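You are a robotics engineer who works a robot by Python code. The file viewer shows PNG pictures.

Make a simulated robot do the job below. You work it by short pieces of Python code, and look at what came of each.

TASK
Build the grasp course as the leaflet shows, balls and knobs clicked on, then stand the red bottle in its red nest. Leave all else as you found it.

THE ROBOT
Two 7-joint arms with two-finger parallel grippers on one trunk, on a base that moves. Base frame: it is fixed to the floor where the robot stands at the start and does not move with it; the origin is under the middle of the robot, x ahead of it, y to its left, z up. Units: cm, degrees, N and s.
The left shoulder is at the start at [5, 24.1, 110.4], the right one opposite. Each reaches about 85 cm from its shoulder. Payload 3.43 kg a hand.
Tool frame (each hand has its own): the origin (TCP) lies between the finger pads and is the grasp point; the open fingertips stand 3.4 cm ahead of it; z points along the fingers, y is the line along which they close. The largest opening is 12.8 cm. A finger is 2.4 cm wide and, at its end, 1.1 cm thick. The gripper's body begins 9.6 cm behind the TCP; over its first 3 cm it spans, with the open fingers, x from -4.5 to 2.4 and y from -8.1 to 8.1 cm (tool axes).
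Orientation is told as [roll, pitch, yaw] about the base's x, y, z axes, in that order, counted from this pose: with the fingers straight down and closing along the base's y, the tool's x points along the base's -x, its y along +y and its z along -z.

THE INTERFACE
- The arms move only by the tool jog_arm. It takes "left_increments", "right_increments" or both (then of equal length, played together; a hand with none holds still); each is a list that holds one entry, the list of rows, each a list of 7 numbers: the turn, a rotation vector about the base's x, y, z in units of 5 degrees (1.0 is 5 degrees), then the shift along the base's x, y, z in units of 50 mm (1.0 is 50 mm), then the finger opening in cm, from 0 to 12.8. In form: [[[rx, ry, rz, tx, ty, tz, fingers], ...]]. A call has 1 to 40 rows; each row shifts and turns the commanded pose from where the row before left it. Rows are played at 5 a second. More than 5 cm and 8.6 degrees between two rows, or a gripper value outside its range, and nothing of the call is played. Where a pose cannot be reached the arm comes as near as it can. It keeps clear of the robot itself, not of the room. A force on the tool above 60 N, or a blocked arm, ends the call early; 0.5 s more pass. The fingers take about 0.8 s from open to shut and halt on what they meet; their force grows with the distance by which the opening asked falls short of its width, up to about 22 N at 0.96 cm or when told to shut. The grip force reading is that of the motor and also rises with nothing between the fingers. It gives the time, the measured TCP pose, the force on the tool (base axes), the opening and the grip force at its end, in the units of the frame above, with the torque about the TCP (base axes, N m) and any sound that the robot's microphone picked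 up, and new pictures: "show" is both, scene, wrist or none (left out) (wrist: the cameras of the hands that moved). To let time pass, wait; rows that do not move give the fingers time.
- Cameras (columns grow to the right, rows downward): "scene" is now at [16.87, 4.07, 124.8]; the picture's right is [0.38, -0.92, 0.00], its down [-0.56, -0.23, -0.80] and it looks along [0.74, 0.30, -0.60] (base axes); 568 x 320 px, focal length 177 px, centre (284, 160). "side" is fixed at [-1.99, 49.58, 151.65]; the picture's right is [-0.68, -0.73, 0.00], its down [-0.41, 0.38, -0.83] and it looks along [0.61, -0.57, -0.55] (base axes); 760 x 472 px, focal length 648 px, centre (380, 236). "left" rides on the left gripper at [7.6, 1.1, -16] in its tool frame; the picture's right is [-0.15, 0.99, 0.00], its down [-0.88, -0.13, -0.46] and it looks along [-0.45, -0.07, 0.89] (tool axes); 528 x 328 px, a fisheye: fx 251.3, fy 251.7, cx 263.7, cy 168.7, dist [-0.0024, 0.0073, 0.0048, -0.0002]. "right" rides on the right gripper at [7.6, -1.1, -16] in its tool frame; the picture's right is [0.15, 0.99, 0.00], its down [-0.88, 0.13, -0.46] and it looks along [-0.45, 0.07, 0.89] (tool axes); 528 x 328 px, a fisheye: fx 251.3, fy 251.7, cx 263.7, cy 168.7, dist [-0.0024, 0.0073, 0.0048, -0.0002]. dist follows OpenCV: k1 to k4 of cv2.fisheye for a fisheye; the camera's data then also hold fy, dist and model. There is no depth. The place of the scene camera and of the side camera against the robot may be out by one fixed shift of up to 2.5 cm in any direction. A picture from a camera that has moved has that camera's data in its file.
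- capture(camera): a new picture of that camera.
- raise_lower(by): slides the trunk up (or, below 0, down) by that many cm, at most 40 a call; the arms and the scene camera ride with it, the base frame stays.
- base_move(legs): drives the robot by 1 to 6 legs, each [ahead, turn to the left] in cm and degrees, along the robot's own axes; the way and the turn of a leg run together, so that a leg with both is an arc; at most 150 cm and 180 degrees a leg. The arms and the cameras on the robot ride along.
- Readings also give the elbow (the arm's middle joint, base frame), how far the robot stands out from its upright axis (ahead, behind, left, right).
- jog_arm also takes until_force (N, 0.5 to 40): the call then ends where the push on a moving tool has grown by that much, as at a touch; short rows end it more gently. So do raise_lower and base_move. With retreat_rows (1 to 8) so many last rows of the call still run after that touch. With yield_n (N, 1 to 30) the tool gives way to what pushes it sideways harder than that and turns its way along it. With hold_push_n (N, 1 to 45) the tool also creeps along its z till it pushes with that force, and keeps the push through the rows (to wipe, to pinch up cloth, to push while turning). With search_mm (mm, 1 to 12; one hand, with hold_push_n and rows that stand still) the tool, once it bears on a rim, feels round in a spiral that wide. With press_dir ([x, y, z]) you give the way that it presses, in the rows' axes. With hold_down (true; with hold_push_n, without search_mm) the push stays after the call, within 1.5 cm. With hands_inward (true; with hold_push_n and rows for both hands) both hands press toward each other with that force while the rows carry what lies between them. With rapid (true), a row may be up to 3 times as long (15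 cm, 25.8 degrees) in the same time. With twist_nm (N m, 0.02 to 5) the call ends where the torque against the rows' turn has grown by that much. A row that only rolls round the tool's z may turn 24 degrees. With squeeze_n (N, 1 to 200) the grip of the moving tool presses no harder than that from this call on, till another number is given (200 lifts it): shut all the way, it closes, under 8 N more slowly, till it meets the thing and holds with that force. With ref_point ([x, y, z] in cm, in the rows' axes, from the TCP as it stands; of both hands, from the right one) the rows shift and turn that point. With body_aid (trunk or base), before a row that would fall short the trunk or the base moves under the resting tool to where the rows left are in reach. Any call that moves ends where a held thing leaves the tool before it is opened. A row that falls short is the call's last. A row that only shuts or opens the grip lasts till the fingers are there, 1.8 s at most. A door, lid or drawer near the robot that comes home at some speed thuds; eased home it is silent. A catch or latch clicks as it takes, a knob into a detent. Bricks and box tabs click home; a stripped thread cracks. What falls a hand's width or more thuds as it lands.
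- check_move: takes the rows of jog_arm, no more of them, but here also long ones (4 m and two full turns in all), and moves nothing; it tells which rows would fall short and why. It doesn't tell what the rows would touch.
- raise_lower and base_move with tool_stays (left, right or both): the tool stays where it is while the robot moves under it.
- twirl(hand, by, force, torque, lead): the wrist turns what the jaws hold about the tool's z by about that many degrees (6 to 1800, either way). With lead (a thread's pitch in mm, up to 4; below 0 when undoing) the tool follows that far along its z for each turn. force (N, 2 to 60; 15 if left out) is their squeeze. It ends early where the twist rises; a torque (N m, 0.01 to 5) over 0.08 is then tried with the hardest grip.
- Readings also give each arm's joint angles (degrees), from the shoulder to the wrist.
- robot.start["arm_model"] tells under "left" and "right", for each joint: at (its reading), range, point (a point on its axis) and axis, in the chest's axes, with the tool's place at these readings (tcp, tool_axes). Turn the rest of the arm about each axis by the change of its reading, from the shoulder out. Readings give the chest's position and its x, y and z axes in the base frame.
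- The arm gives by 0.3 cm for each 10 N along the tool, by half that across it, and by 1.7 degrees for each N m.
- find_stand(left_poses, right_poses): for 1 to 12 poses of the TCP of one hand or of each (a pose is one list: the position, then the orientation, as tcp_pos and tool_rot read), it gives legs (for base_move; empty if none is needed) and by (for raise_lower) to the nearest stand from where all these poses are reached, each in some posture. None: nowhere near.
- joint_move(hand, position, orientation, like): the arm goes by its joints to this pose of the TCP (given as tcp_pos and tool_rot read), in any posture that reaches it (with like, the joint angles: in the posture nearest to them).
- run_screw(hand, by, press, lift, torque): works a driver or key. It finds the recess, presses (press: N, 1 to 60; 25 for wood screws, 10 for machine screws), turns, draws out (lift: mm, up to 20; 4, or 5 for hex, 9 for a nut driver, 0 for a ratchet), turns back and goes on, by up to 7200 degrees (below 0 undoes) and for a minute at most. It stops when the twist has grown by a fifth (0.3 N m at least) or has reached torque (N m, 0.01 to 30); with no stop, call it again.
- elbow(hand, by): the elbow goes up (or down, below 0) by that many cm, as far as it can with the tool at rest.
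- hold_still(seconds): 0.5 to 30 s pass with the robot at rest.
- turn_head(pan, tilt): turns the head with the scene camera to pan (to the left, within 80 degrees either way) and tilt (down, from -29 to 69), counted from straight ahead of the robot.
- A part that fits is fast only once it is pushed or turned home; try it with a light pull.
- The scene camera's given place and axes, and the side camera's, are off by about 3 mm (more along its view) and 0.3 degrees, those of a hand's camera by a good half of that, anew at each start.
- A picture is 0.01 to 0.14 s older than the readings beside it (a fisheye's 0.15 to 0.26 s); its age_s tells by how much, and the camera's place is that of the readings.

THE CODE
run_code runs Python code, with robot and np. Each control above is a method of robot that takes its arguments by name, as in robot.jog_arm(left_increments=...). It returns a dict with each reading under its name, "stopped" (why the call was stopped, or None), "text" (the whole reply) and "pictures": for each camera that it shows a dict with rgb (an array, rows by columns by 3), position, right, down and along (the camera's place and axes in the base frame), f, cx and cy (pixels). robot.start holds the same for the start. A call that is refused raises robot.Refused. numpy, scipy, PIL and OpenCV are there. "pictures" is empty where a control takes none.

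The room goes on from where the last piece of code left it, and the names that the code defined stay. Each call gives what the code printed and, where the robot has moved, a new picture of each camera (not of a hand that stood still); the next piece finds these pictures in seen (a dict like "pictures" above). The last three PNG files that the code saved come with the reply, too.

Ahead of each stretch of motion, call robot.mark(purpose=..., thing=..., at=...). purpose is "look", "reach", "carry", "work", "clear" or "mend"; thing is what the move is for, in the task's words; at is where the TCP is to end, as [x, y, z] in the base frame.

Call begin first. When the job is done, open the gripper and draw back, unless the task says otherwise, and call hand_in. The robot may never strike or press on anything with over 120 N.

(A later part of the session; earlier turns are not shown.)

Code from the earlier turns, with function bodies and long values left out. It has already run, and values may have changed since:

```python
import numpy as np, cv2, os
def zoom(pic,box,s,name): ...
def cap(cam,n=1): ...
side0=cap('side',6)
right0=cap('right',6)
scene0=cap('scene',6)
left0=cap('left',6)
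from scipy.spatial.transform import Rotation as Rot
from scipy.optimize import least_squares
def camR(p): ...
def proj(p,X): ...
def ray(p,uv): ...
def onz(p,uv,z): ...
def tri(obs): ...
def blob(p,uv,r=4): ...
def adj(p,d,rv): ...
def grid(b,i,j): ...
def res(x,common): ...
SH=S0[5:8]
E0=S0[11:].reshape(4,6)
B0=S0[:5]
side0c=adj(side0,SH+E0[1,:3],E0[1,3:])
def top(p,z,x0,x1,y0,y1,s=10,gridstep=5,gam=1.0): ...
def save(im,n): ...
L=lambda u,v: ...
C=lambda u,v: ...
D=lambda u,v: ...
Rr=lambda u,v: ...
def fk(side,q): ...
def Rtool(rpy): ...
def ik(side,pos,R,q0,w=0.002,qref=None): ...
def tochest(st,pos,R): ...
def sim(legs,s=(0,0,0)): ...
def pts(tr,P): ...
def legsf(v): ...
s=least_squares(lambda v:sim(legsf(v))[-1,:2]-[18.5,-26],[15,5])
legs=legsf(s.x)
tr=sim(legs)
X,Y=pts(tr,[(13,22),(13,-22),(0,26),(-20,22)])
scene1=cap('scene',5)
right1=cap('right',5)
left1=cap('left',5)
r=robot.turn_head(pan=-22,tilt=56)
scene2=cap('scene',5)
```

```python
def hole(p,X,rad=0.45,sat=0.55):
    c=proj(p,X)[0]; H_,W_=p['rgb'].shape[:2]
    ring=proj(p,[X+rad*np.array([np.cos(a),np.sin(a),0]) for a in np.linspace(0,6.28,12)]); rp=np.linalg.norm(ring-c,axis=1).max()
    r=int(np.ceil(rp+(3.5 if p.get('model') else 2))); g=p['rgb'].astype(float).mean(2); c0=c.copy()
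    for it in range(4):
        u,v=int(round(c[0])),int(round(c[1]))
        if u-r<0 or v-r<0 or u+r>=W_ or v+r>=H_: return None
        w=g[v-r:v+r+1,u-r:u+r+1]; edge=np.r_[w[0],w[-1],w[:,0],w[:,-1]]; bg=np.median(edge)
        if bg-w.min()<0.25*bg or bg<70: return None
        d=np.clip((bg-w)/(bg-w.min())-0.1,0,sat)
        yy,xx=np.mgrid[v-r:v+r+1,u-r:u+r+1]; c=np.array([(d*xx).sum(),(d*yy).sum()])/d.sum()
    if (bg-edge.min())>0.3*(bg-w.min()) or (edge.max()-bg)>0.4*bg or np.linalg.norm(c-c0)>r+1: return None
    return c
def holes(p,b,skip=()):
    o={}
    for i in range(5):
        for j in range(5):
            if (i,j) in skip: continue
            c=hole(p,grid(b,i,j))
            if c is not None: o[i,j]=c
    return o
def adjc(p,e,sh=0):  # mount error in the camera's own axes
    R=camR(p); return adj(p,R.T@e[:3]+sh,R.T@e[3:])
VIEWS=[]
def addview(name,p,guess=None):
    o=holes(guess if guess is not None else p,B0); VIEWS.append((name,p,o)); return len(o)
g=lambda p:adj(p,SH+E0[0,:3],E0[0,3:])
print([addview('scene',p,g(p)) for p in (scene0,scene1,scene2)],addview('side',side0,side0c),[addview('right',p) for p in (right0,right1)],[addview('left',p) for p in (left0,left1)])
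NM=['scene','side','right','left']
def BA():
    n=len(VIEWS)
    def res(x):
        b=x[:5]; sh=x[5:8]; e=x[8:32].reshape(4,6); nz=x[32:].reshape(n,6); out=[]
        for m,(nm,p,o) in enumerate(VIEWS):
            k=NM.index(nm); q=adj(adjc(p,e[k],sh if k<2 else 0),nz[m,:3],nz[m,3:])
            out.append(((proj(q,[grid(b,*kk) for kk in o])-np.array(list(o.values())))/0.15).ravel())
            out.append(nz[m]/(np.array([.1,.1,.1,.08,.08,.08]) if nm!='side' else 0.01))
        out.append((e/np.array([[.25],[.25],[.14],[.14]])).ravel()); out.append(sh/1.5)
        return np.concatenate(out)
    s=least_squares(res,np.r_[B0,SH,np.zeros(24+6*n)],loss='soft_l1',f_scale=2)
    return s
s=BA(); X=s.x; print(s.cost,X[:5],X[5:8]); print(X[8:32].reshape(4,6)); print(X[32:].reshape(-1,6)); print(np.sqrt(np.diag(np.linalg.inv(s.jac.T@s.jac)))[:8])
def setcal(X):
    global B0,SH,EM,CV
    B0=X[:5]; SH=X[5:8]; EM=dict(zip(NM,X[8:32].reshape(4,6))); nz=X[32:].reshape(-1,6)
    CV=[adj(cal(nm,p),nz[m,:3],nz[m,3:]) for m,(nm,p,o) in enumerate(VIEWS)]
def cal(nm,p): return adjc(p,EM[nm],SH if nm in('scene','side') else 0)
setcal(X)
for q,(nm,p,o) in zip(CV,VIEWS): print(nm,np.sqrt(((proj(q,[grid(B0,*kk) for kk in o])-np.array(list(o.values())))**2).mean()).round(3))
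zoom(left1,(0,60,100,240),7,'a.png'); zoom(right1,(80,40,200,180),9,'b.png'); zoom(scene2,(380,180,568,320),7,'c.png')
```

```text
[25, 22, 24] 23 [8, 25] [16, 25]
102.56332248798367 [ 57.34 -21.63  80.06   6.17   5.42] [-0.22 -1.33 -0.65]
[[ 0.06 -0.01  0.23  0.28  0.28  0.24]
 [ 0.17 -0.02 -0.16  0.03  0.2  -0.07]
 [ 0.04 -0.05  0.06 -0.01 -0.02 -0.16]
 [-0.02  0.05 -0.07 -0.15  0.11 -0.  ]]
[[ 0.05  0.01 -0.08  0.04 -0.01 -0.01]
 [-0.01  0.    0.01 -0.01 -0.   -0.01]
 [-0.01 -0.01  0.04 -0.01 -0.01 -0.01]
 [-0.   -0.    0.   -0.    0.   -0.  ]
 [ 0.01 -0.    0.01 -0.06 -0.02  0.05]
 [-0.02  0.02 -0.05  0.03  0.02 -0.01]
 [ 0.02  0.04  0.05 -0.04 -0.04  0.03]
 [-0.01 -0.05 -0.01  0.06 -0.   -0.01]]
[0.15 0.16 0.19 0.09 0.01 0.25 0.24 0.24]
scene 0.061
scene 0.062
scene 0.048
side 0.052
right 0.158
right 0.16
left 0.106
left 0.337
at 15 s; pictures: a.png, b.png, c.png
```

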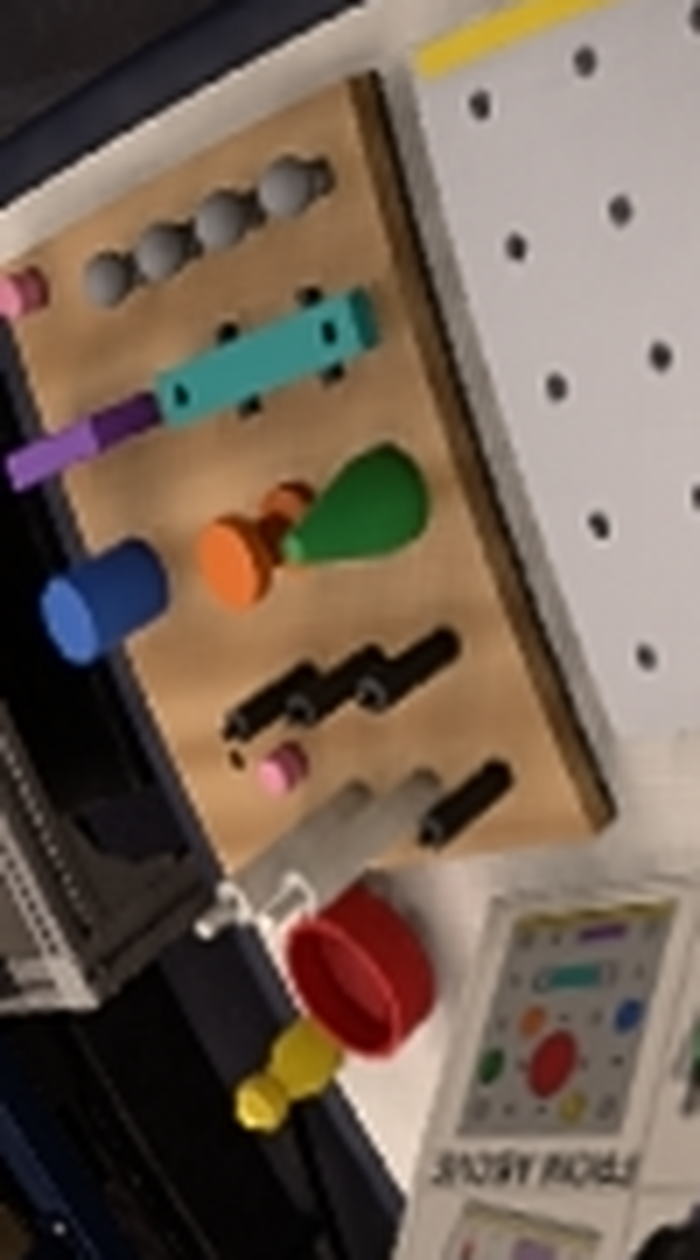

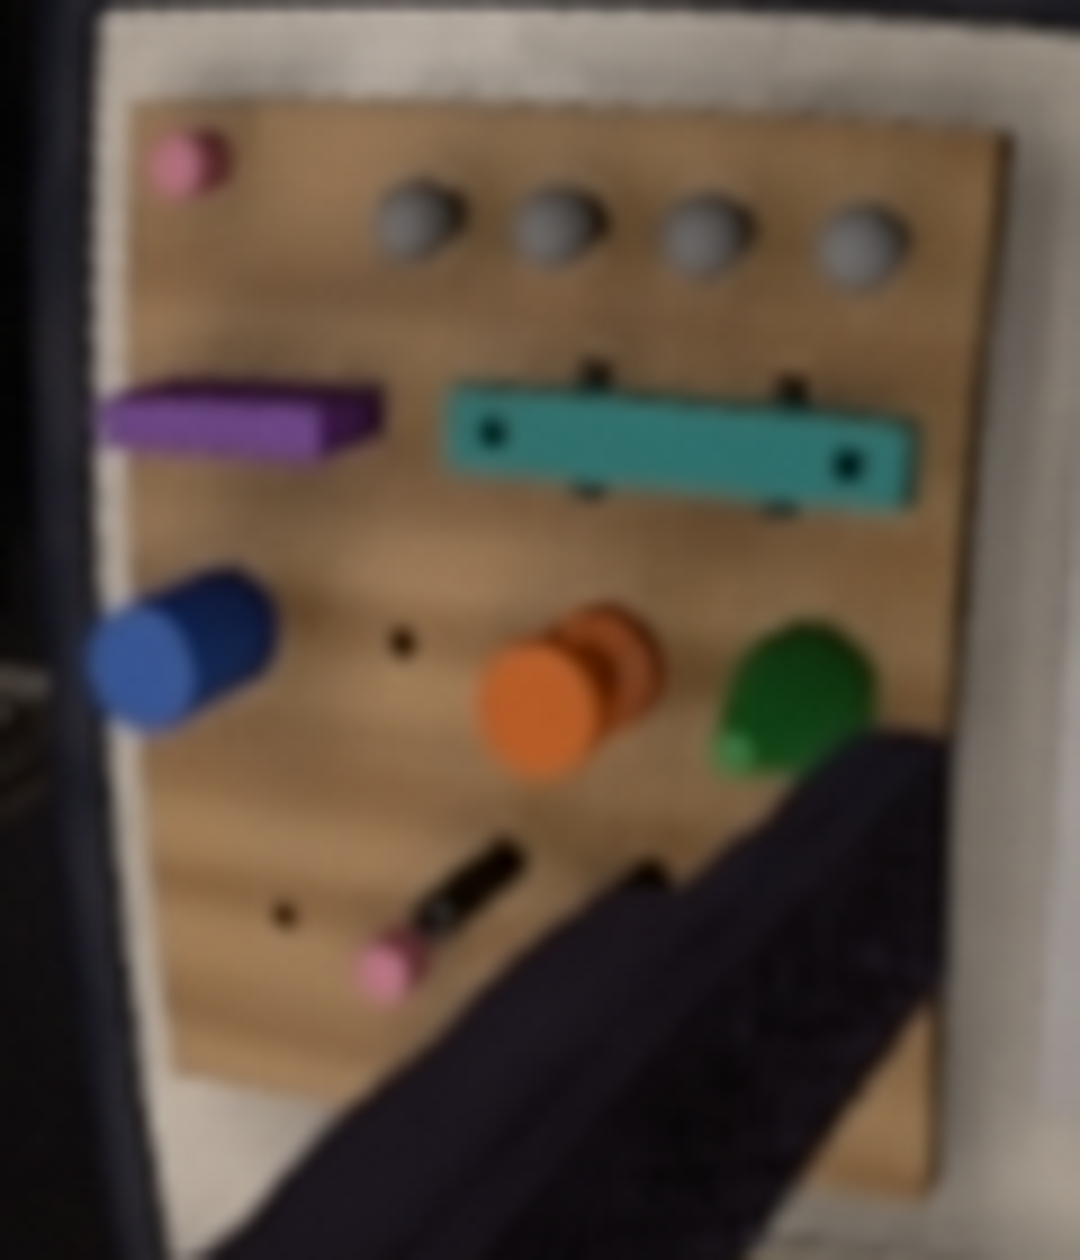

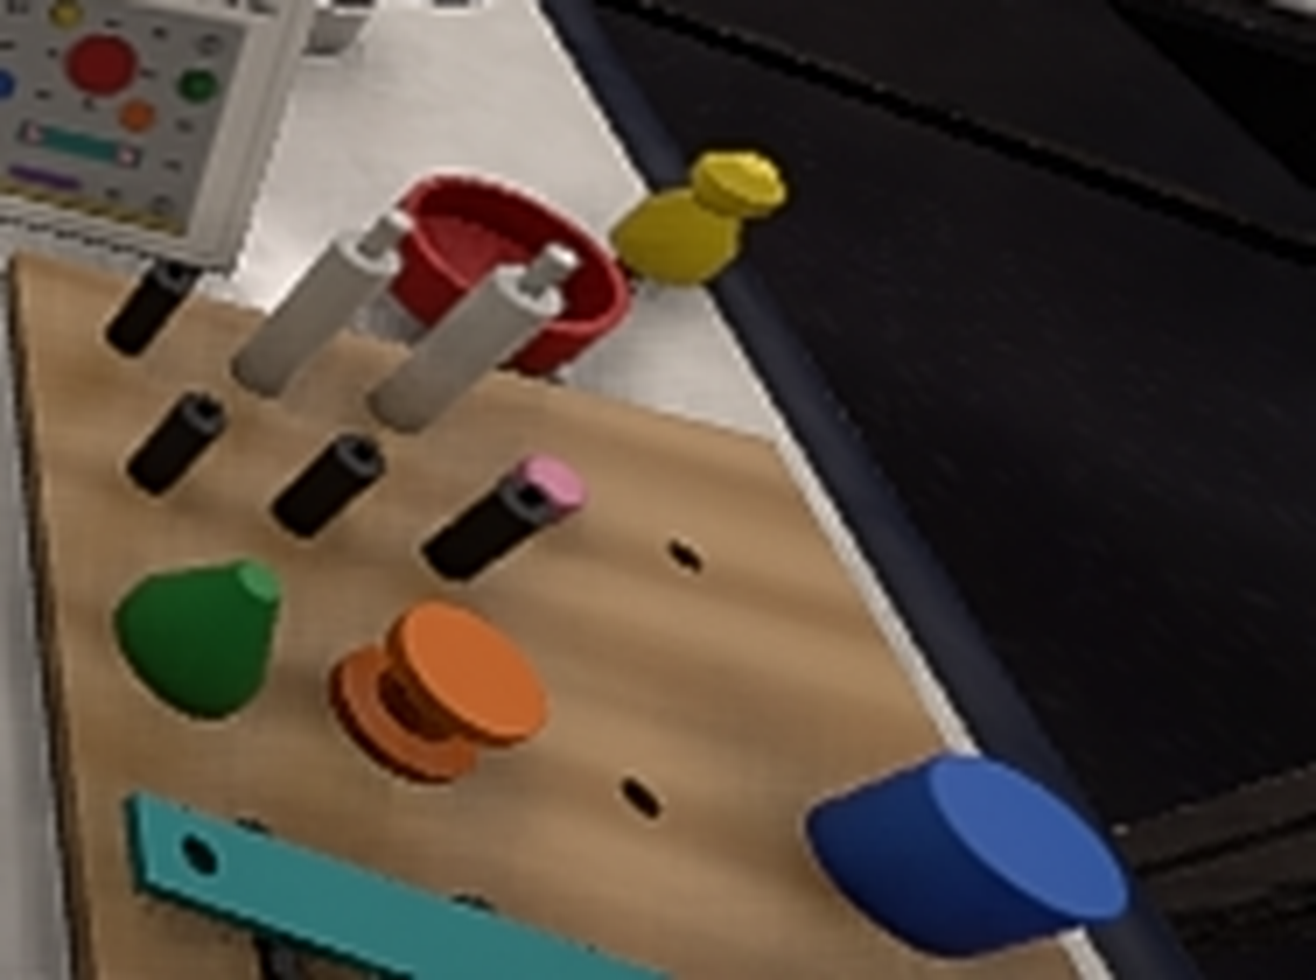

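```python
sc0,sc1,sc2,sd0,r0,r1,l0,l1=CV
L1=lambda u,v:(l1,(u/7-.5,60+v/7-.5)); R1=lambda u,v:(r1,(80+u/9-.5,40+v/9-.5)); S2=lambda u,v:(sc2,(380+u/7-.5,180+v/7-.5)); S1=lambda u,v:(sc1,(390+u/7-.5,170+v/7-.5))
SD=lambda u,v:(sd0,D(u,v)); S0_=lambda u,v:(sc0,C(u,v)); L0=lambda u,v:(l0,(10+u/14-.5,220+v/14-.5))
def T_(n,*o):
    X,e=tri(o); a=np.radians(B0[3]); d=X-B0[:3]; print(n,X,'board',np.array([d[0]*np.cos(a)+d[1]*np.sin(a),-d[0]*np.sin(a)+d[1]*np.cos(a),d[2]]),np.array(e)); return X
T_('orange top',L1(234,562),R1(540,708),S2(468,672),SD(569,291))
T_('green top',L1(293,547),R1(738,750),S2(257,581),SD(486,322),S0_(655,533))
T_('blue top',L1(70,620),R1(143,668),S2(1028,838))
T_('yellow head',L1(262,1103),S2(738,184),L0(390,742),S0_(855,205))
T_('hole a',R1(401,642),S2(641,797),SD(643,326))
T_('hole b',R1(285,914),S2(686,555),SD(515,212),L1(237,759))
T_('bar h1',R1(848,465),S2(199,854),SD(612,494),L1(329,332))
T_('bar h2',R1(491,432),SD(750,383),L1(181,396))
T_('w1',S2(399,220),S0_(668,210),L0(278,562))
T_('w2',S2(561,257),S0_(838,238),L0(192,562),L1(203,930))
T_('k1',S2(207,402),S0_(505,395),L1(368,694))
T_('k2',S2(362,447),S0_(676,424),L1(296,711),SD(417,234))
T_('k3',S2(532,492),S0_(850,455),L1(232,729),SD(483,190))
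T_('k4',S1(256,475),L1(426,834))
T_('pink2',S2(552,484),R1(386,972),L1(274,771),SD(447,213))
T_('pink1',R1(176,165),L1(8,296),SD(1039,336))
T_('ball1',R1(860,248),L1(285,186),SD(751,549));T_('ball2',R1(703,236),L1(222,219),SD(808,500));T_('ball3',R1(553,228),L1(161,251),SD(863,452));T_('ball4',R1(415,222),L1(109,279),SD(915,405))
T_('nest rim',S2(510,254),L1(342,990),L0(478,565))
T_('purple top a',R1(320,440),L1(97,437),SD(814,297));T_('purple top b',R1(106,418),L1(12,474),SD(901,226))

def sdf(p,uv,c,prof,R=None):
    d=ray(p,uv); o=p['position']-c
    if R is not None: d=d@R; o=o@R
    prof=np.array(prof,float); z0,r0_=prof[:-1,0],prof[:-1,1]; z1,r1_=prof[1:,0],prof[1:,1]
    s=d[:,:2]/d[:,2:]; q=o[:2]-s*o[2]          # xy(z)=q+s z
    sn=np.linalg.norm(s,axis=1)+1e-9; zc=-(q*s).sum(1)/sn**2; m=np.linalg.norm(q+s*zc[:,None],axis=1)
    k=(r1_-r0_)/np.maximum(z1-z0,1e-6); t=np.clip(k[None]/sn[:,None],-0.99999,0.99999)
    z=np.clip(zc[:,None]+m[:,None]*t/np.sqrt(1-t*t)/sn[:,None],z0,z1)
    dist=np.hypot(m[:,None],sn[:,None]*(z-zc[:,None])); f=dist-np.where(z1-z0<1e-5,np.maximum(r0_,r1_),r0_+k*(z-z0))
    i=f.argmin(1); n=np.arange(len(f)); ca=(sn*(z[n,i]-zc))/np.maximum(dist[n,i],1e-9)
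    return f[n,i]/np.sqrt(1+(sn*ca)**2)
def outline(p,c,prof,R=None,S=5):
    pr=np.array(prof); a=np.linspace(0,6.283,40); Rr_=np.eye(3) if R is None else R
    cir=[proj(p,c+np.c_[r*np.cos(a),r*np.sin(a),0*a+z]@Rr_.T) for z,r in pr]; al=np.vstack(cir); lo=np.floor(al.min(0))-3; hi=np.ceil(al.max(0))+3
    m=np.zeros((int((hi[1]-lo[1])*S),int((hi[0]-lo[0])*S)),np.uint8)
    for u,v in zip(cir[:-1],cir[1:]): cv2.fillConvexPoly(m,cv2.convexHull(np.round((np.vstack([u,v])-lo)*S).astype(np.int32)),1)
    ct=max(cv2.findContours(m,cv2.RETR_EXTERNAL,cv2.CHAIN_APPROX_NONE)[0],key=len)[:,0,:]/S+lo
    t=np.roll(ct,-5,0)-np.roll(ct,5,0); t/=np.linalg.norm(t,axis=1,keepdims=True)+1e-9
    return ct[::4],np.c_[-t[:,1],t[:,0]][::4]
from scipy.ndimage import map_coordinates
def edges(p,ct,nr,w=2.5,th=5):
    ts=np.arange(-w-.5,w+.51,.25); q=ct[:,None]+nr[:,None]*ts[None,:,None]
    im=p['rgb'].astype(float); v=np.stack([map_coordinates(im[...,k],[q[...,1],q[...,0]],order=3,mode='nearest') for k in range(3)],-1)
    gm=np.linalg.norm(v[:,4:]-v[:,:-4],axis=2); tt=ts[2:-2]; i=(gm*np.exp(-.5*(tt/(1.2*w))**2)).argmax(1); ok=(i>0)&(i<len(tt)-1); i=np.clip(i,1,len(tt)-2); n=np.arange(len(i))
    a,b,c=gm[n,i-1],gm[n,i],gm[n,i+1]; off=np.clip(.5*(a-c)/np.minimum(a-2*b+c,-1e-6),-1,1)
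    H_,W_=im.shape[:2]; ok&=(b>th)&(ct[:,0]>3)&(ct[:,0]<W_-4)&(ct[:,1]>3)&(ct[:,1]<H_-4)
    return (ct+nr*(tt[i]+.25*off)[:,None])[ok]
def fitrev(views,model,x0,sig,ws=(3,2,1.5,1.2),keep=None):
    x0=np.array(x0,float); x=x0.copy(); sig=np.array(sig,float)
    for w in ws:
        E=[]
        for n,p in enumerate(views):
            e=edges(p,*outline(p,*model(x)),w)
            if keep is not None: e=e[keep(n,p,e)]
            E.append(e)
        def res(x):
            m=model(x); return np.concatenate([sdf(p,e,*m)*p['f']/np.linalg.norm(p['position']-m[0])/0.25 for p,e in zip(views,E) if len(e)]+[(x-x0)/sig])
        x=least_squares(res,x,loss='cauchy',f_scale=1.0).x
    return x
def show(views,ms,name,size=400,pad=6):
    tiles=[]
    if not isinstance(ms,list): ms=[ms]
    for p in views:
        cts=[outline(p,*m)[0] for m in ms]; al=np.vstack(cts); c=(al.min(0)+al.max(0))/2; h=(al.max(0)-al.min(0)).max()/2+pad; s=size/(2*h)
        M=np.array([[s,0,size/2-s*c[0]],[0,s,size/2-s*c[1]]]); im=cv2.warpAffine(p['rgb'],M,(size,size),flags=cv2.INTER_CUBIC)
        im=(255*(im/255.)**.8).astype(np.uint8)
        for q in al[::2]: cv2.circle(im,tuple(np.round((M@np.r_[q,1])).astype(int).tolist()),1,(0,255,255),-1)
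        tiles.append(im)
    im=np.hstack(tiles)
    if name: save(im,name)
    return im
```

```text
orange top [ 62.33 -49.23  84.71] board [  1.99 -27.97   4.65] [0.69 0.14 0.62 1.09]
green top [ 61.5  -42.62  86.41] board [  1.87 -21.31   6.34] [0.21 0.16 0.35 0.65 0.2 ]
blue top [ 63.84 -62.89  84.85] board [  2.02 -41.72   4.79] [0.13 0.45 1.25]
yellow head [ 89.86 -64.48  84.59] board [ 27.72 -46.1    4.53] [0.11 0.16 0.01 0.36]
hole a [ 63.16 -56.37  80.07] board [  2.05 -35.16   0.01] [0.11 0.2  0.15]
hole b [ 73.12 -60.26  80.11] board [ 11.54 -40.1    0.05] [0.4  0.55 0.12 0.16]
bar h1 [ 54.57 -42.22  82.04] board [ -4.97 -20.17   1.98] [0.03 0.08 0.09 0.1 ]
bar h2 [ 55.78 -53.06  81.96] board [ -4.93 -31.07   1.9 ] [0.08 0.01 0.06]
w1 [ 74.76 -46.57  91.13] board [ 14.63 -26.67  11.07] [0.33 0.14 0.36]
w2 [ 75.26 -51.54  91.11] board [ 14.6  -31.66  11.04] [0.32 0.42 0.32 0.13]
k1 [ 67.98 -41.93  85.69] board [  8.4  -21.32   5.63] [0.6  0.39 0.79]
k2 [ 68.39 -46.77  85.89] board [  8.28 -26.18   5.83] [0.11 0.64 0.78 0.67]
k3 [ 69.1  -51.92  85.75] board [  8.43 -31.38   5.69] [0.11 0.4  0.71 0.72]
k4 [ 74.08 -41.48  85.51] board [ 14.5  -21.53   5.45] [0.51 0.47]
pink2 [ 73.07 -55.3   81.81] board [ 12.01 -35.16   1.75] [0.7  0.1  0.42 0.87]
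pink1 [ 49.74 -64.9   81.98] board [-12.21 -42.2    1.92] [0.13 0.24 0.22]
ball1 [ 48.78 -43.    82.07] board [-10.81 -20.32   2.01] [0.16 0.17 0.06]
ball2 [ 49.31 -47.52  81.94] board [-10.77 -24.87   1.88] [0.08 0.15 0.15]
ball3 [ 49.82 -52.04  81.94] board [-10.74 -29.42   1.88] [0.08 0.03 0.09]
ball4 [ 50.31 -56.43  81.94] board [-10.73 -33.84   1.88] [0.05 0.21 0.36]
nest rim [ 84.32 -56.4   82.01] board [ 23.09 -37.47   1.95] [0.27 0.25 0.15]
purple top a [ 56.37 -57.68  83.83] board [ -4.84 -35.73   3.77] [0.32 0.24 0.79]
purple top b [ 57.02 -65.21  84.08] board [ -5.01 -43.29   4.02] [0.43 0.37 0.3 ]
at 15 s; pictures: none, as the robot has not moved
```

```python
Z0=B0[2]
blue=lambda x:(np.array([x[0],x[1],Z0]),[(0,x[2]),(x[3],x[2])])
xb=fitrev([l1,r1,sc2,l0],blue,[63.84,-62.89,1.9,4.8],[.3,.3,.3,.3]); print('blue',xb)
orange=lambda x:(np.array([x[0],x[1],Z0]),[(0,x[2]),(x[4],x[2]),(x[4],x[5]),(x[3]-x[4],x[5]),(x[3]-x[4],x[2]),(x[3],x[2])])
xo=fitrev([sd0,r1,sc2,l1],orange,[62.33,-49.23,1.9,4.65,.8,1.0],[.3]*6); print('orange',xo)
green=lambda x:(np.array([x[0],x[1],Z0]),[(0,x[2]),(x[4],x[2]),(x[3],x[5])])
xg=fitrev([sd0,r1,sc2,l1],green,[61.5,-42.62,2.0,6.3,.8,.55],[.3,.3,.3,.3,.6,.3]); print('green',xg)
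save(np.vstack([show([l1,r1,sc2,l0],blue(xb),None,330),show([sd0,r1,sc2,l1],orange(xo),None,330),show([sd0,r1,sc2,l1],green(xg),None,330)]),'a.png')
nest=lambda x:(np.array([x[0],x[1],x[2]]),[(0,x[3]),(x[4],x[3])])
xn=fitrev([sc1,sc2,l1,l0,sd0],nest,[84.32,-56.4,79.6,3.9,2.5],[.4]*5); print('nest',xn)
yel=lambda x:(np.array([x[0],x[1],79.6]),[(0,1.5),(1.8,1.9),(3.6,1.0),(4,1),(5,1.4),(6,1)])
save(np.vstack([show([sc1,sc0,l1,l0],nest(xn),None,330),show([sc1,sc0,l1,l0],yel([89.86,-64.48]),None,330)]),'b.png')
zoom(side0,(335,165,385,230),16,'c.png')
```

```text
blue [ 63.88 -62.88   1.96   4.93]
orange [ 62.37 -49.35   1.86   4.77   0.96   1.07]
green [ 61.69 -42.88   2.06   6.09   1.32   0.59]
nest [ 84.32 -56.4   79.12   3.91   2.95]
at 15 s; pictures: a.png, b.png, c.png
```

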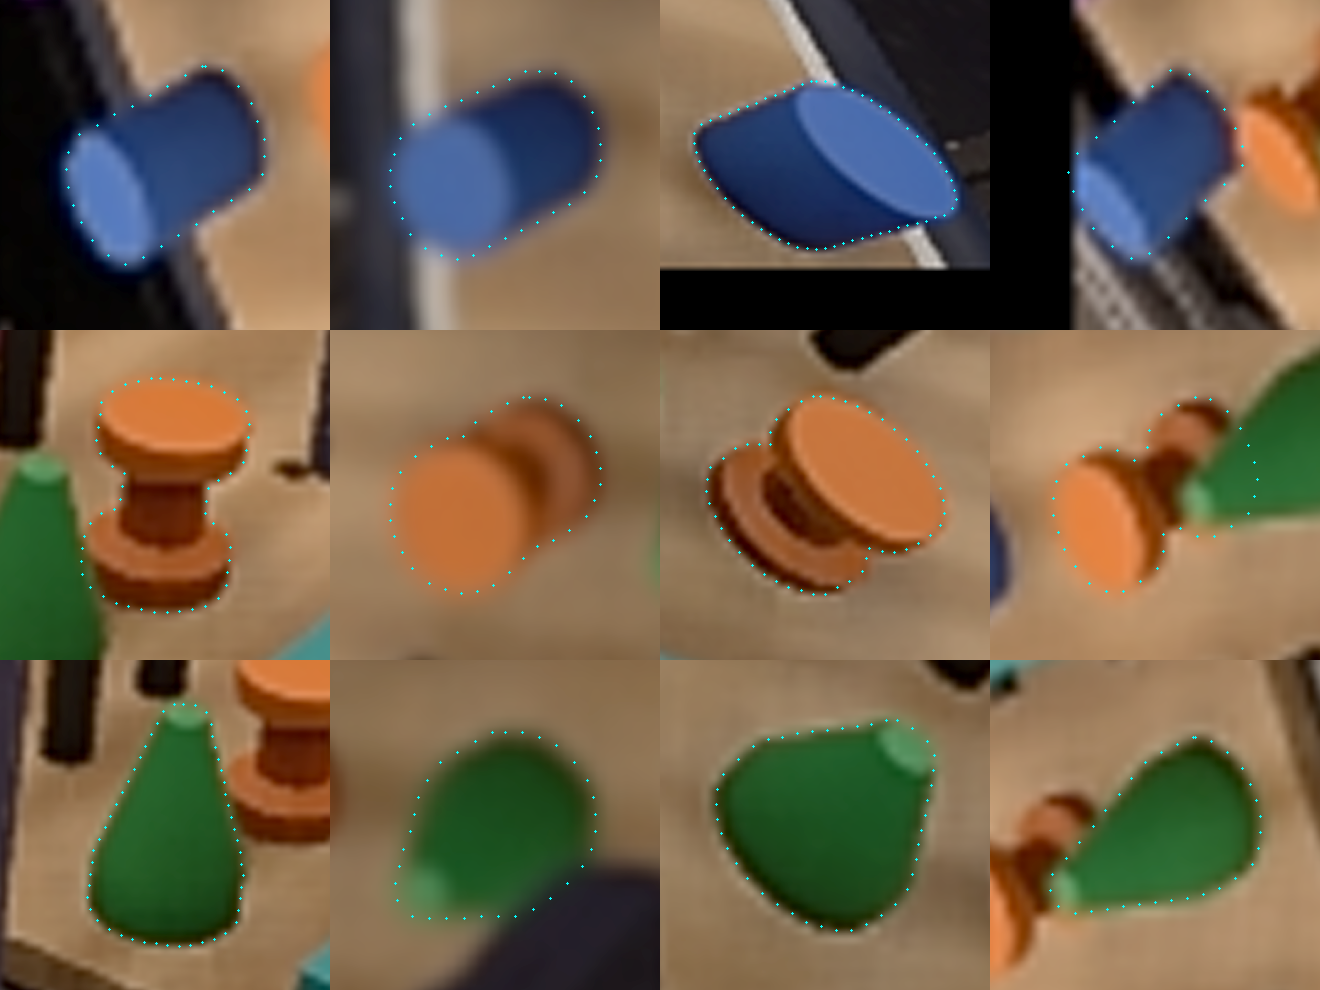

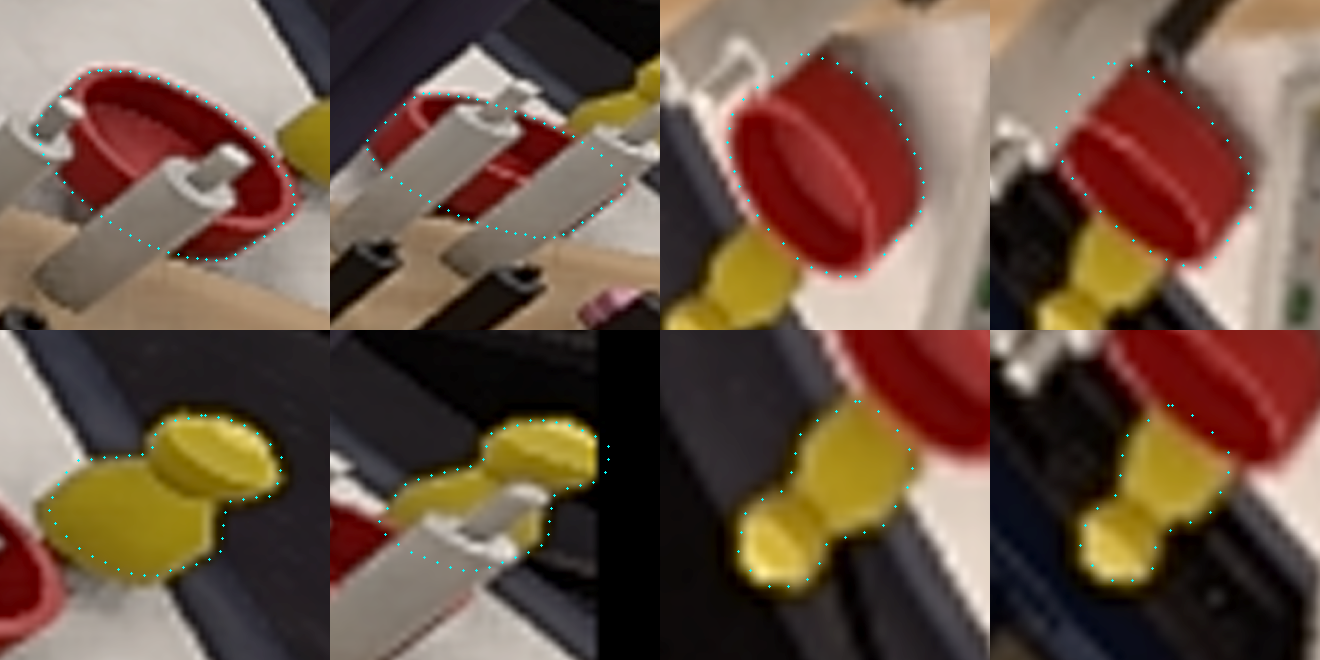

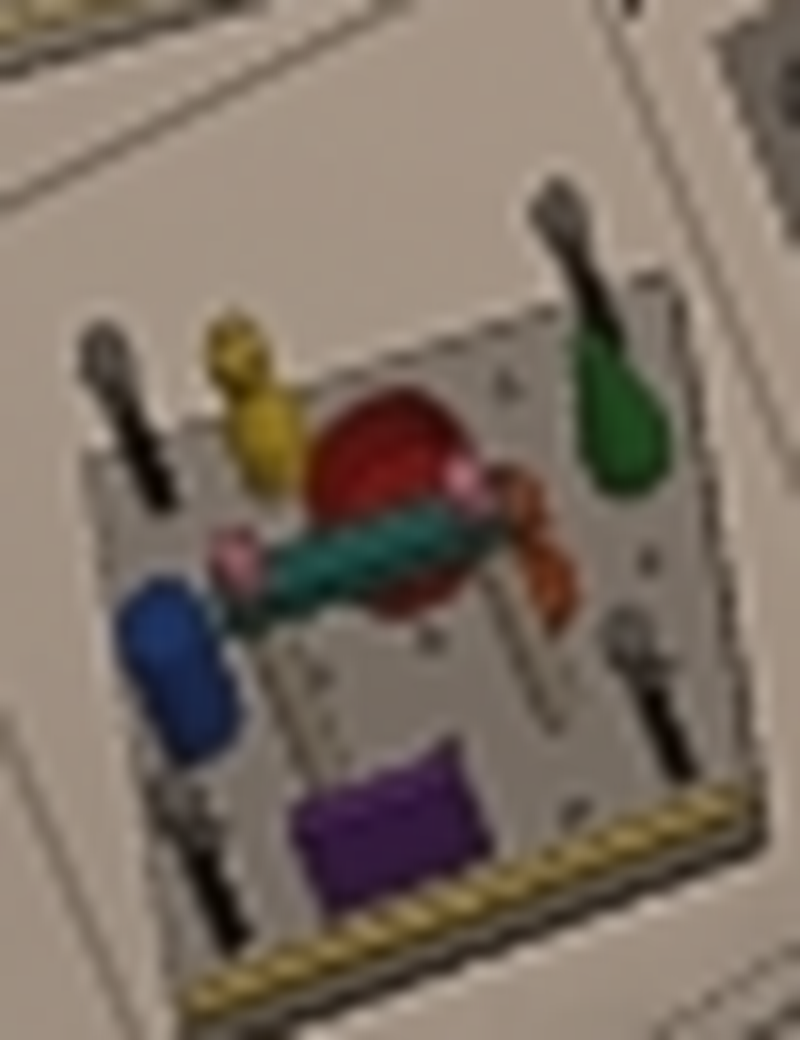

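```python
ST={'r':r}
YAW=B0[3]
def pose(h='right'): return np.array(ST['r'][h+'_tcp_pos'],float),Rtool(ST['r'][h+'_tool_rot'])
GR={'right':12.8,'left':12.8}
def path(pts,rad=3.0):
    pts=[np.array(p,float) for p in pts]; out=[pts[0]]; rads=rad if isinstance(rad,(list,tuple)) else [rad]*(len(pts)-2)
    for i in range(1,len(pts)-1):
        a,b,c=pts[i-1],pts[i],pts[i+1]; la,lc_=np.linalg.norm(b-a),np.linalg.norm(c-b)
        ra=min(rads[i-1],la*(1 if i==1 else .5)); rc_=min(rads[i-1],lc_*(1 if i==len(pts)-2 else .5))
        p0=b+(a-b)/max(la,1e-9)*ra; p2=b+(c-b)/max(lc_,1e-9)*rc_
        out+=[(1-t)**2*p0+2*t*(1-t)*b+t*t*p2 for t in np.linspace(0,1,12)]
    out.append(pts[-1]); return np.array(out)
def plan(wps,rpy=None,grip=None,h='right',rad=3.0,v=3.8,acc=1.0,rot=(0.1,0.85),gat=(0.3,0.7),start=None,v0=0.6,v1=0.4):
    p0,Ra=pose(h) if start is None else start; P_=path([p0]+list(wps),rad); s=np.r_[0,np.cumsum(np.linalg.norm(np.diff(P_,axis=0),axis=1))]; Lg=s[-1]
    w=np.zeros(3) if rpy is None else Rot.from_matrix(Rtool(rpy)@Ra.T).as_rotvec(degrees=True)
    ss=np.linspace(0,Lg,400); vv=np.minimum(v,np.minimum(np.sqrt(v0**2+2*acc*ss),np.sqrt(v1**2+2*acc*.6*(Lg-ss))))
    u=np.clip((ss/max(Lg,1e-9)-rot[0])/(rot[1]-rot[0]),0,1); fr=.5*u+.5*(3*u*u-2*u**3)
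    dt=np.maximum(np.diff(ss)/(.5*(vv[1:]+vv[:-1])),np.diff(fr)*np.linalg.norm(w)/7.8); tt=np.r_[0,np.cumsum(dt)]
    n=max(1,int(np.ceil(tt[-1]))); ti=np.linspace(0,tt[-1],n+1); si=np.interp(ti,tt,ss); fi=np.interp(ti,tt,fr)
    Q=np.c_[[np.interp(si,s,P_[:,k]) for k in range(3)]].T; g0=GR[h]; g1=g0 if grip is None else grip
    gi=g0+(g1-g0)*np.clip((si/max(Lg,1e-9)-gat[0])/(gat[1]-gat[0]),0,1)
    return [list(map(float,np.r_[w*(fi[i+1]-fi[i])/5,(Q[i+1]-Q[i])/5,gi[i+1]])) for i in range(n)]
def rep(r,h='right'):
    print('t',r['clock'],'pos',r[h+'_tcp_pos'],'rot',r[h+'_tool_rot'],'F',r[h+'_contact_force'],'T',r[h+'_torque'],'w',r[h+'_gripper_width'],'gf',r[h+'_finger_force'],'| stopped:',r['stopped'])
    known=('clock','left_','right_','trunk travel','robot x','stands out','chest ','head pan')
    for l in r['text'].split('\n'):
        if not l.startswith(known): print('   >',l)
def jog(rows,h='right',**k):
    r=robot.jog_arm(**{h+'_increments':[rows]},**k); ST['r']=r; GR[h]=rows[-1][6]; rep(r,h); return r
def chk(rows,h='right'): print(len(rows),'rows:',robot.check_move(**{h+'_increments':[rows]})['text'])
def mark(pu,th,at): robot.mark(purpose=pu,thing=th,at=[round(float(a),2) for a in at])
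tgt=[xo[0],xo[1],Z0+5.8+3.4]
rows=plan([[xo[0]-1,xo[1]+2,Z0+19],tgt],[0,0,YAW],grip=5.2,rad=7); chk(rows)
mark('reach','orange spool',tgt)
jog(rows); print(ST['r']['right_joint angles'],ST['r']['right_elbow'],ST['r']['chest position'])
mark('look','board and parts tray',tgt)
r=robot.turn_head(pan=-15,tilt=56); ST['r']=r; print(r['head pan, tilt'])
right2=cap('right',4); scene3=cap('scene',4); zoom(right2,(0,0,528,328),2.5,'a.png'); zoom(scene3,(130,40,440,290),4,'b.png')
```

```text
17 rows: every row is in reach
t 18.6 pos [62.28, -49.59, 89.29] rot [0.0, 0.0, 6.0] F [-0.2, 0.4, 0.2] T [0.01, 0.01, 0.01] w 5.19 gf 0.0 | stopped: None
   > right joints allow a turn about the tool's z of: [300.0, -40.0]
   > stops so far: 1
[94.3, 62.3, -102.1, 113.4, -91.4, 81.6, -127.6] [45.31, -73.47, 117.41] [17.48, -26.42, 116.62]
[-15.1, 56.1]
at 20 s; pictures: scene, right, side, a.png, b.png
```

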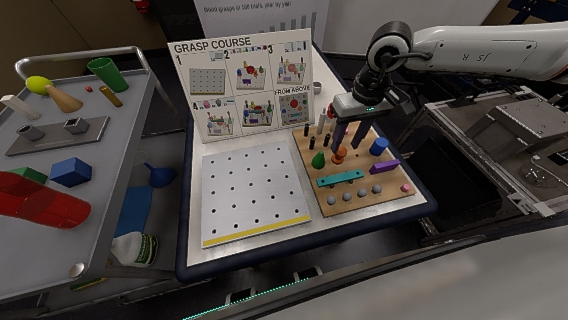

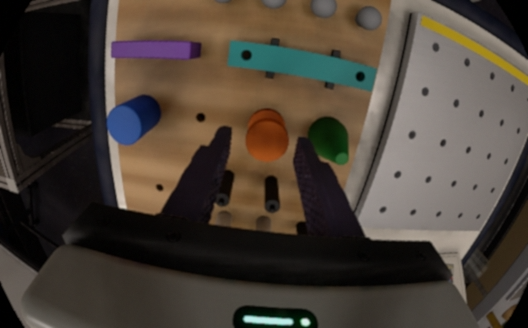

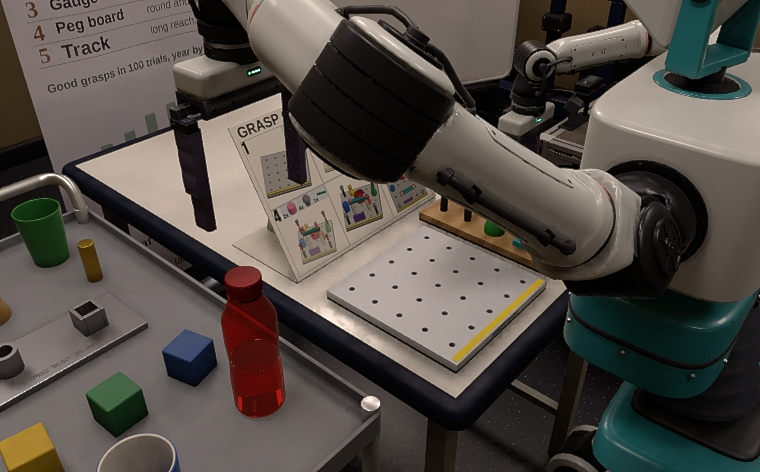

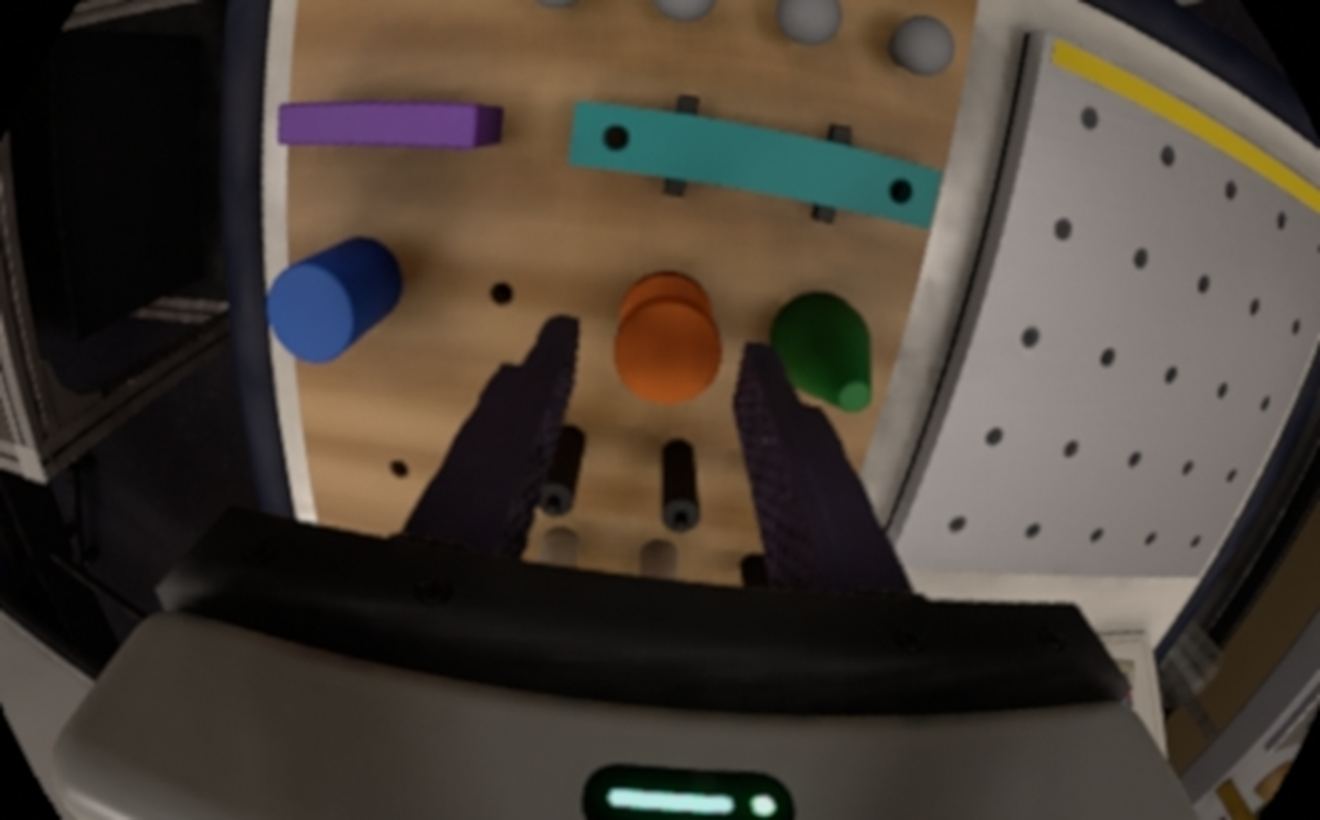

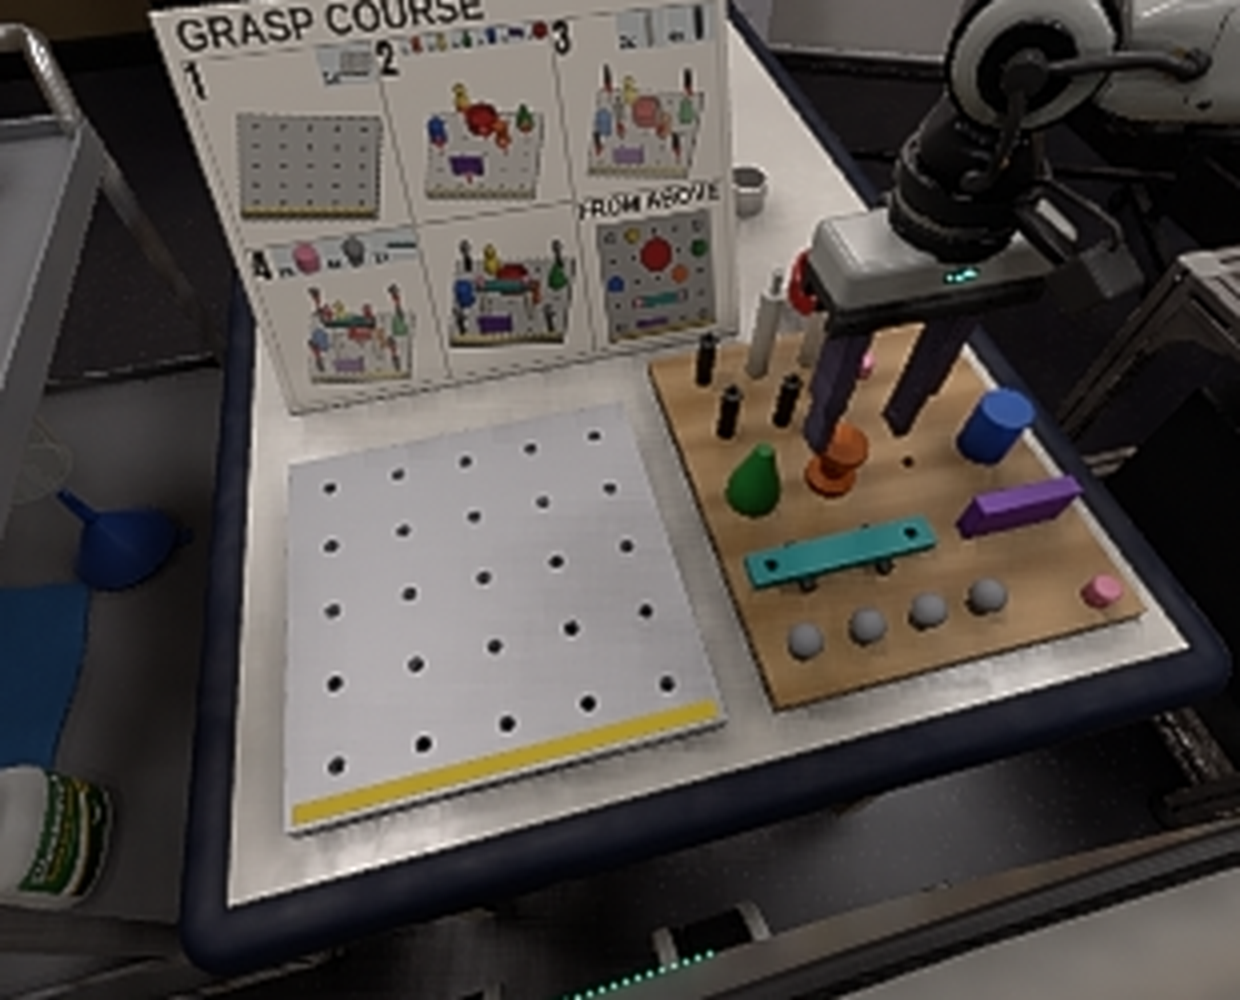

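```python
print(addview('right',right2,cal('right',right2)),addview('scene',scene3,cal('scene',scene3)))
s=BA(); X=s.x; print(s.cost,X[:5],X[5:8]); print(X[8:32].reshape(4,6)); print(X[32:].reshape(-1,6)); setcal(X)
for q,(nm,p,o) in zip(CV,VIEWS): print(nm,np.sqrt(((proj(q,[grid(B0,*kk) for kk in o])-np.array(list(o.values())))**2).mean()).round(3),end='; ')
sc0,sc1,sc2,sd0,r0,r1,l0,l1,r2,sc3=CV; Z0=B0[2]; YAW=B0[3]
# camera in the tool frame as given
for pic,rr in ((right2,ST['r']),(right0,robot.start)):
    Rt=Rtool(rr['right_tool_rot']); print('\ncam in tool',Rt.T@(pic['position']-rr['right_tcp_pos']),(camR(pic)@Rt).round(4).tolist())
xo=fitrev([sd0,r1,sc2,r2],orange,xo,[.3]*6); print('orange',xo)
xo2=fitrev([r2],orange,xo,[.3,.3,.001,.001,.001,.001]); print('orange r2',xo2)
Rt=Rtool(ST['r']['right_tool_rot']); p_=cal('right',right2); tcp=np.array(ST['r']['right_tcp_pos'])
im=cv2.resize(right2['rgb'][100:240,180:350],None,fx=7,fy=7,interpolation=cv2.INTER_CUBIC); im=(255*(im/255.)**.55).astype(np.uint8)
for sg in (1,-1):
    for x in (1.2,-1.2):
        for y in (0,1.1):
            for z in np.arange(3.4,-4,-.5):
                if y and z<3.3: continue
                q=(proj(p_,tcp+Rt@[x,sg*(5.19/2+y),z])[0]-[180,100]+.5)*7-.5; cv2.circle(im,(int(q[0]),int(q[1])),2,(0,255,0) if x>0 else (255,255,0),-1)
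save(im,'a.png'); show([sd0,r2,sc3],orange(xo),'b.png')
```

```text
24 25
111.2352534081802 [ 57.37 -21.61  80.08   6.23   5.41] [-0.23 -1.37 -0.63]
[[ 0.08 -0.05  0.26  0.27  0.22  0.23]
 [ 0.18 -0.   -0.13  0.03  0.15 -0.1 ]
 [ 0.05 -0.05  0.06  0.01 -0.06 -0.19]
 [-0.03  0.05 -0.07 -0.14  0.12 -0.04]]
[[ 0.04  0.02 -0.09  0.03 -0.02 -0.01]
 [-0.    0.02 -0.01 -0.01 -0.   -0.01]
 [-0.    0.01  0.01 -0.01 -0.01 -0.  ]
 [-0.   -0.    0.   -0.    0.   -0.  ]
 [ 0.03  0.01 -0.   -0.04 -0.03  0.07]
 [ 0.    0.05 -0.06  0.05  0.    0.02]
 [ 0.02  0.03  0.06 -0.04 -0.04  0.03]
 [-0.01 -0.05 -0.01  0.06 -0.   -0.  ]
 [-0.04 -0.04  0.02 -0.05  0.02 -0.05]
 [-0.   -0.05  0.07 -0.01  0.01 -0.01]]
scene 0.062; scene 0.063; scene 0.048; side 0.052; right 0.16; right 0.161; left 0.106; left 0.338; right 0.053; scene 0.061; 
cam in tool [  7.45  -1.03 -16.04] [[0.1476, 0.989, 0.0015], [-0.8814, 0.1322, -0.4536], [-0.4488, 0.0656, 0.8912]]

cam in tool [  7.61  -1.18 -15.97] [[0.1462, 0.9893, 0.0004], [-0.8813, 0.1305, -0.4541], [-0.4493, 0.066, 0.8909]]
orange [ 62.42 -49.3    1.89   4.77   0.93   1.07]
orange r2 [ 62.43 -49.3    1.89   4.77   0.93   1.07]
at 20 s; pictures: a.png, b.png
```

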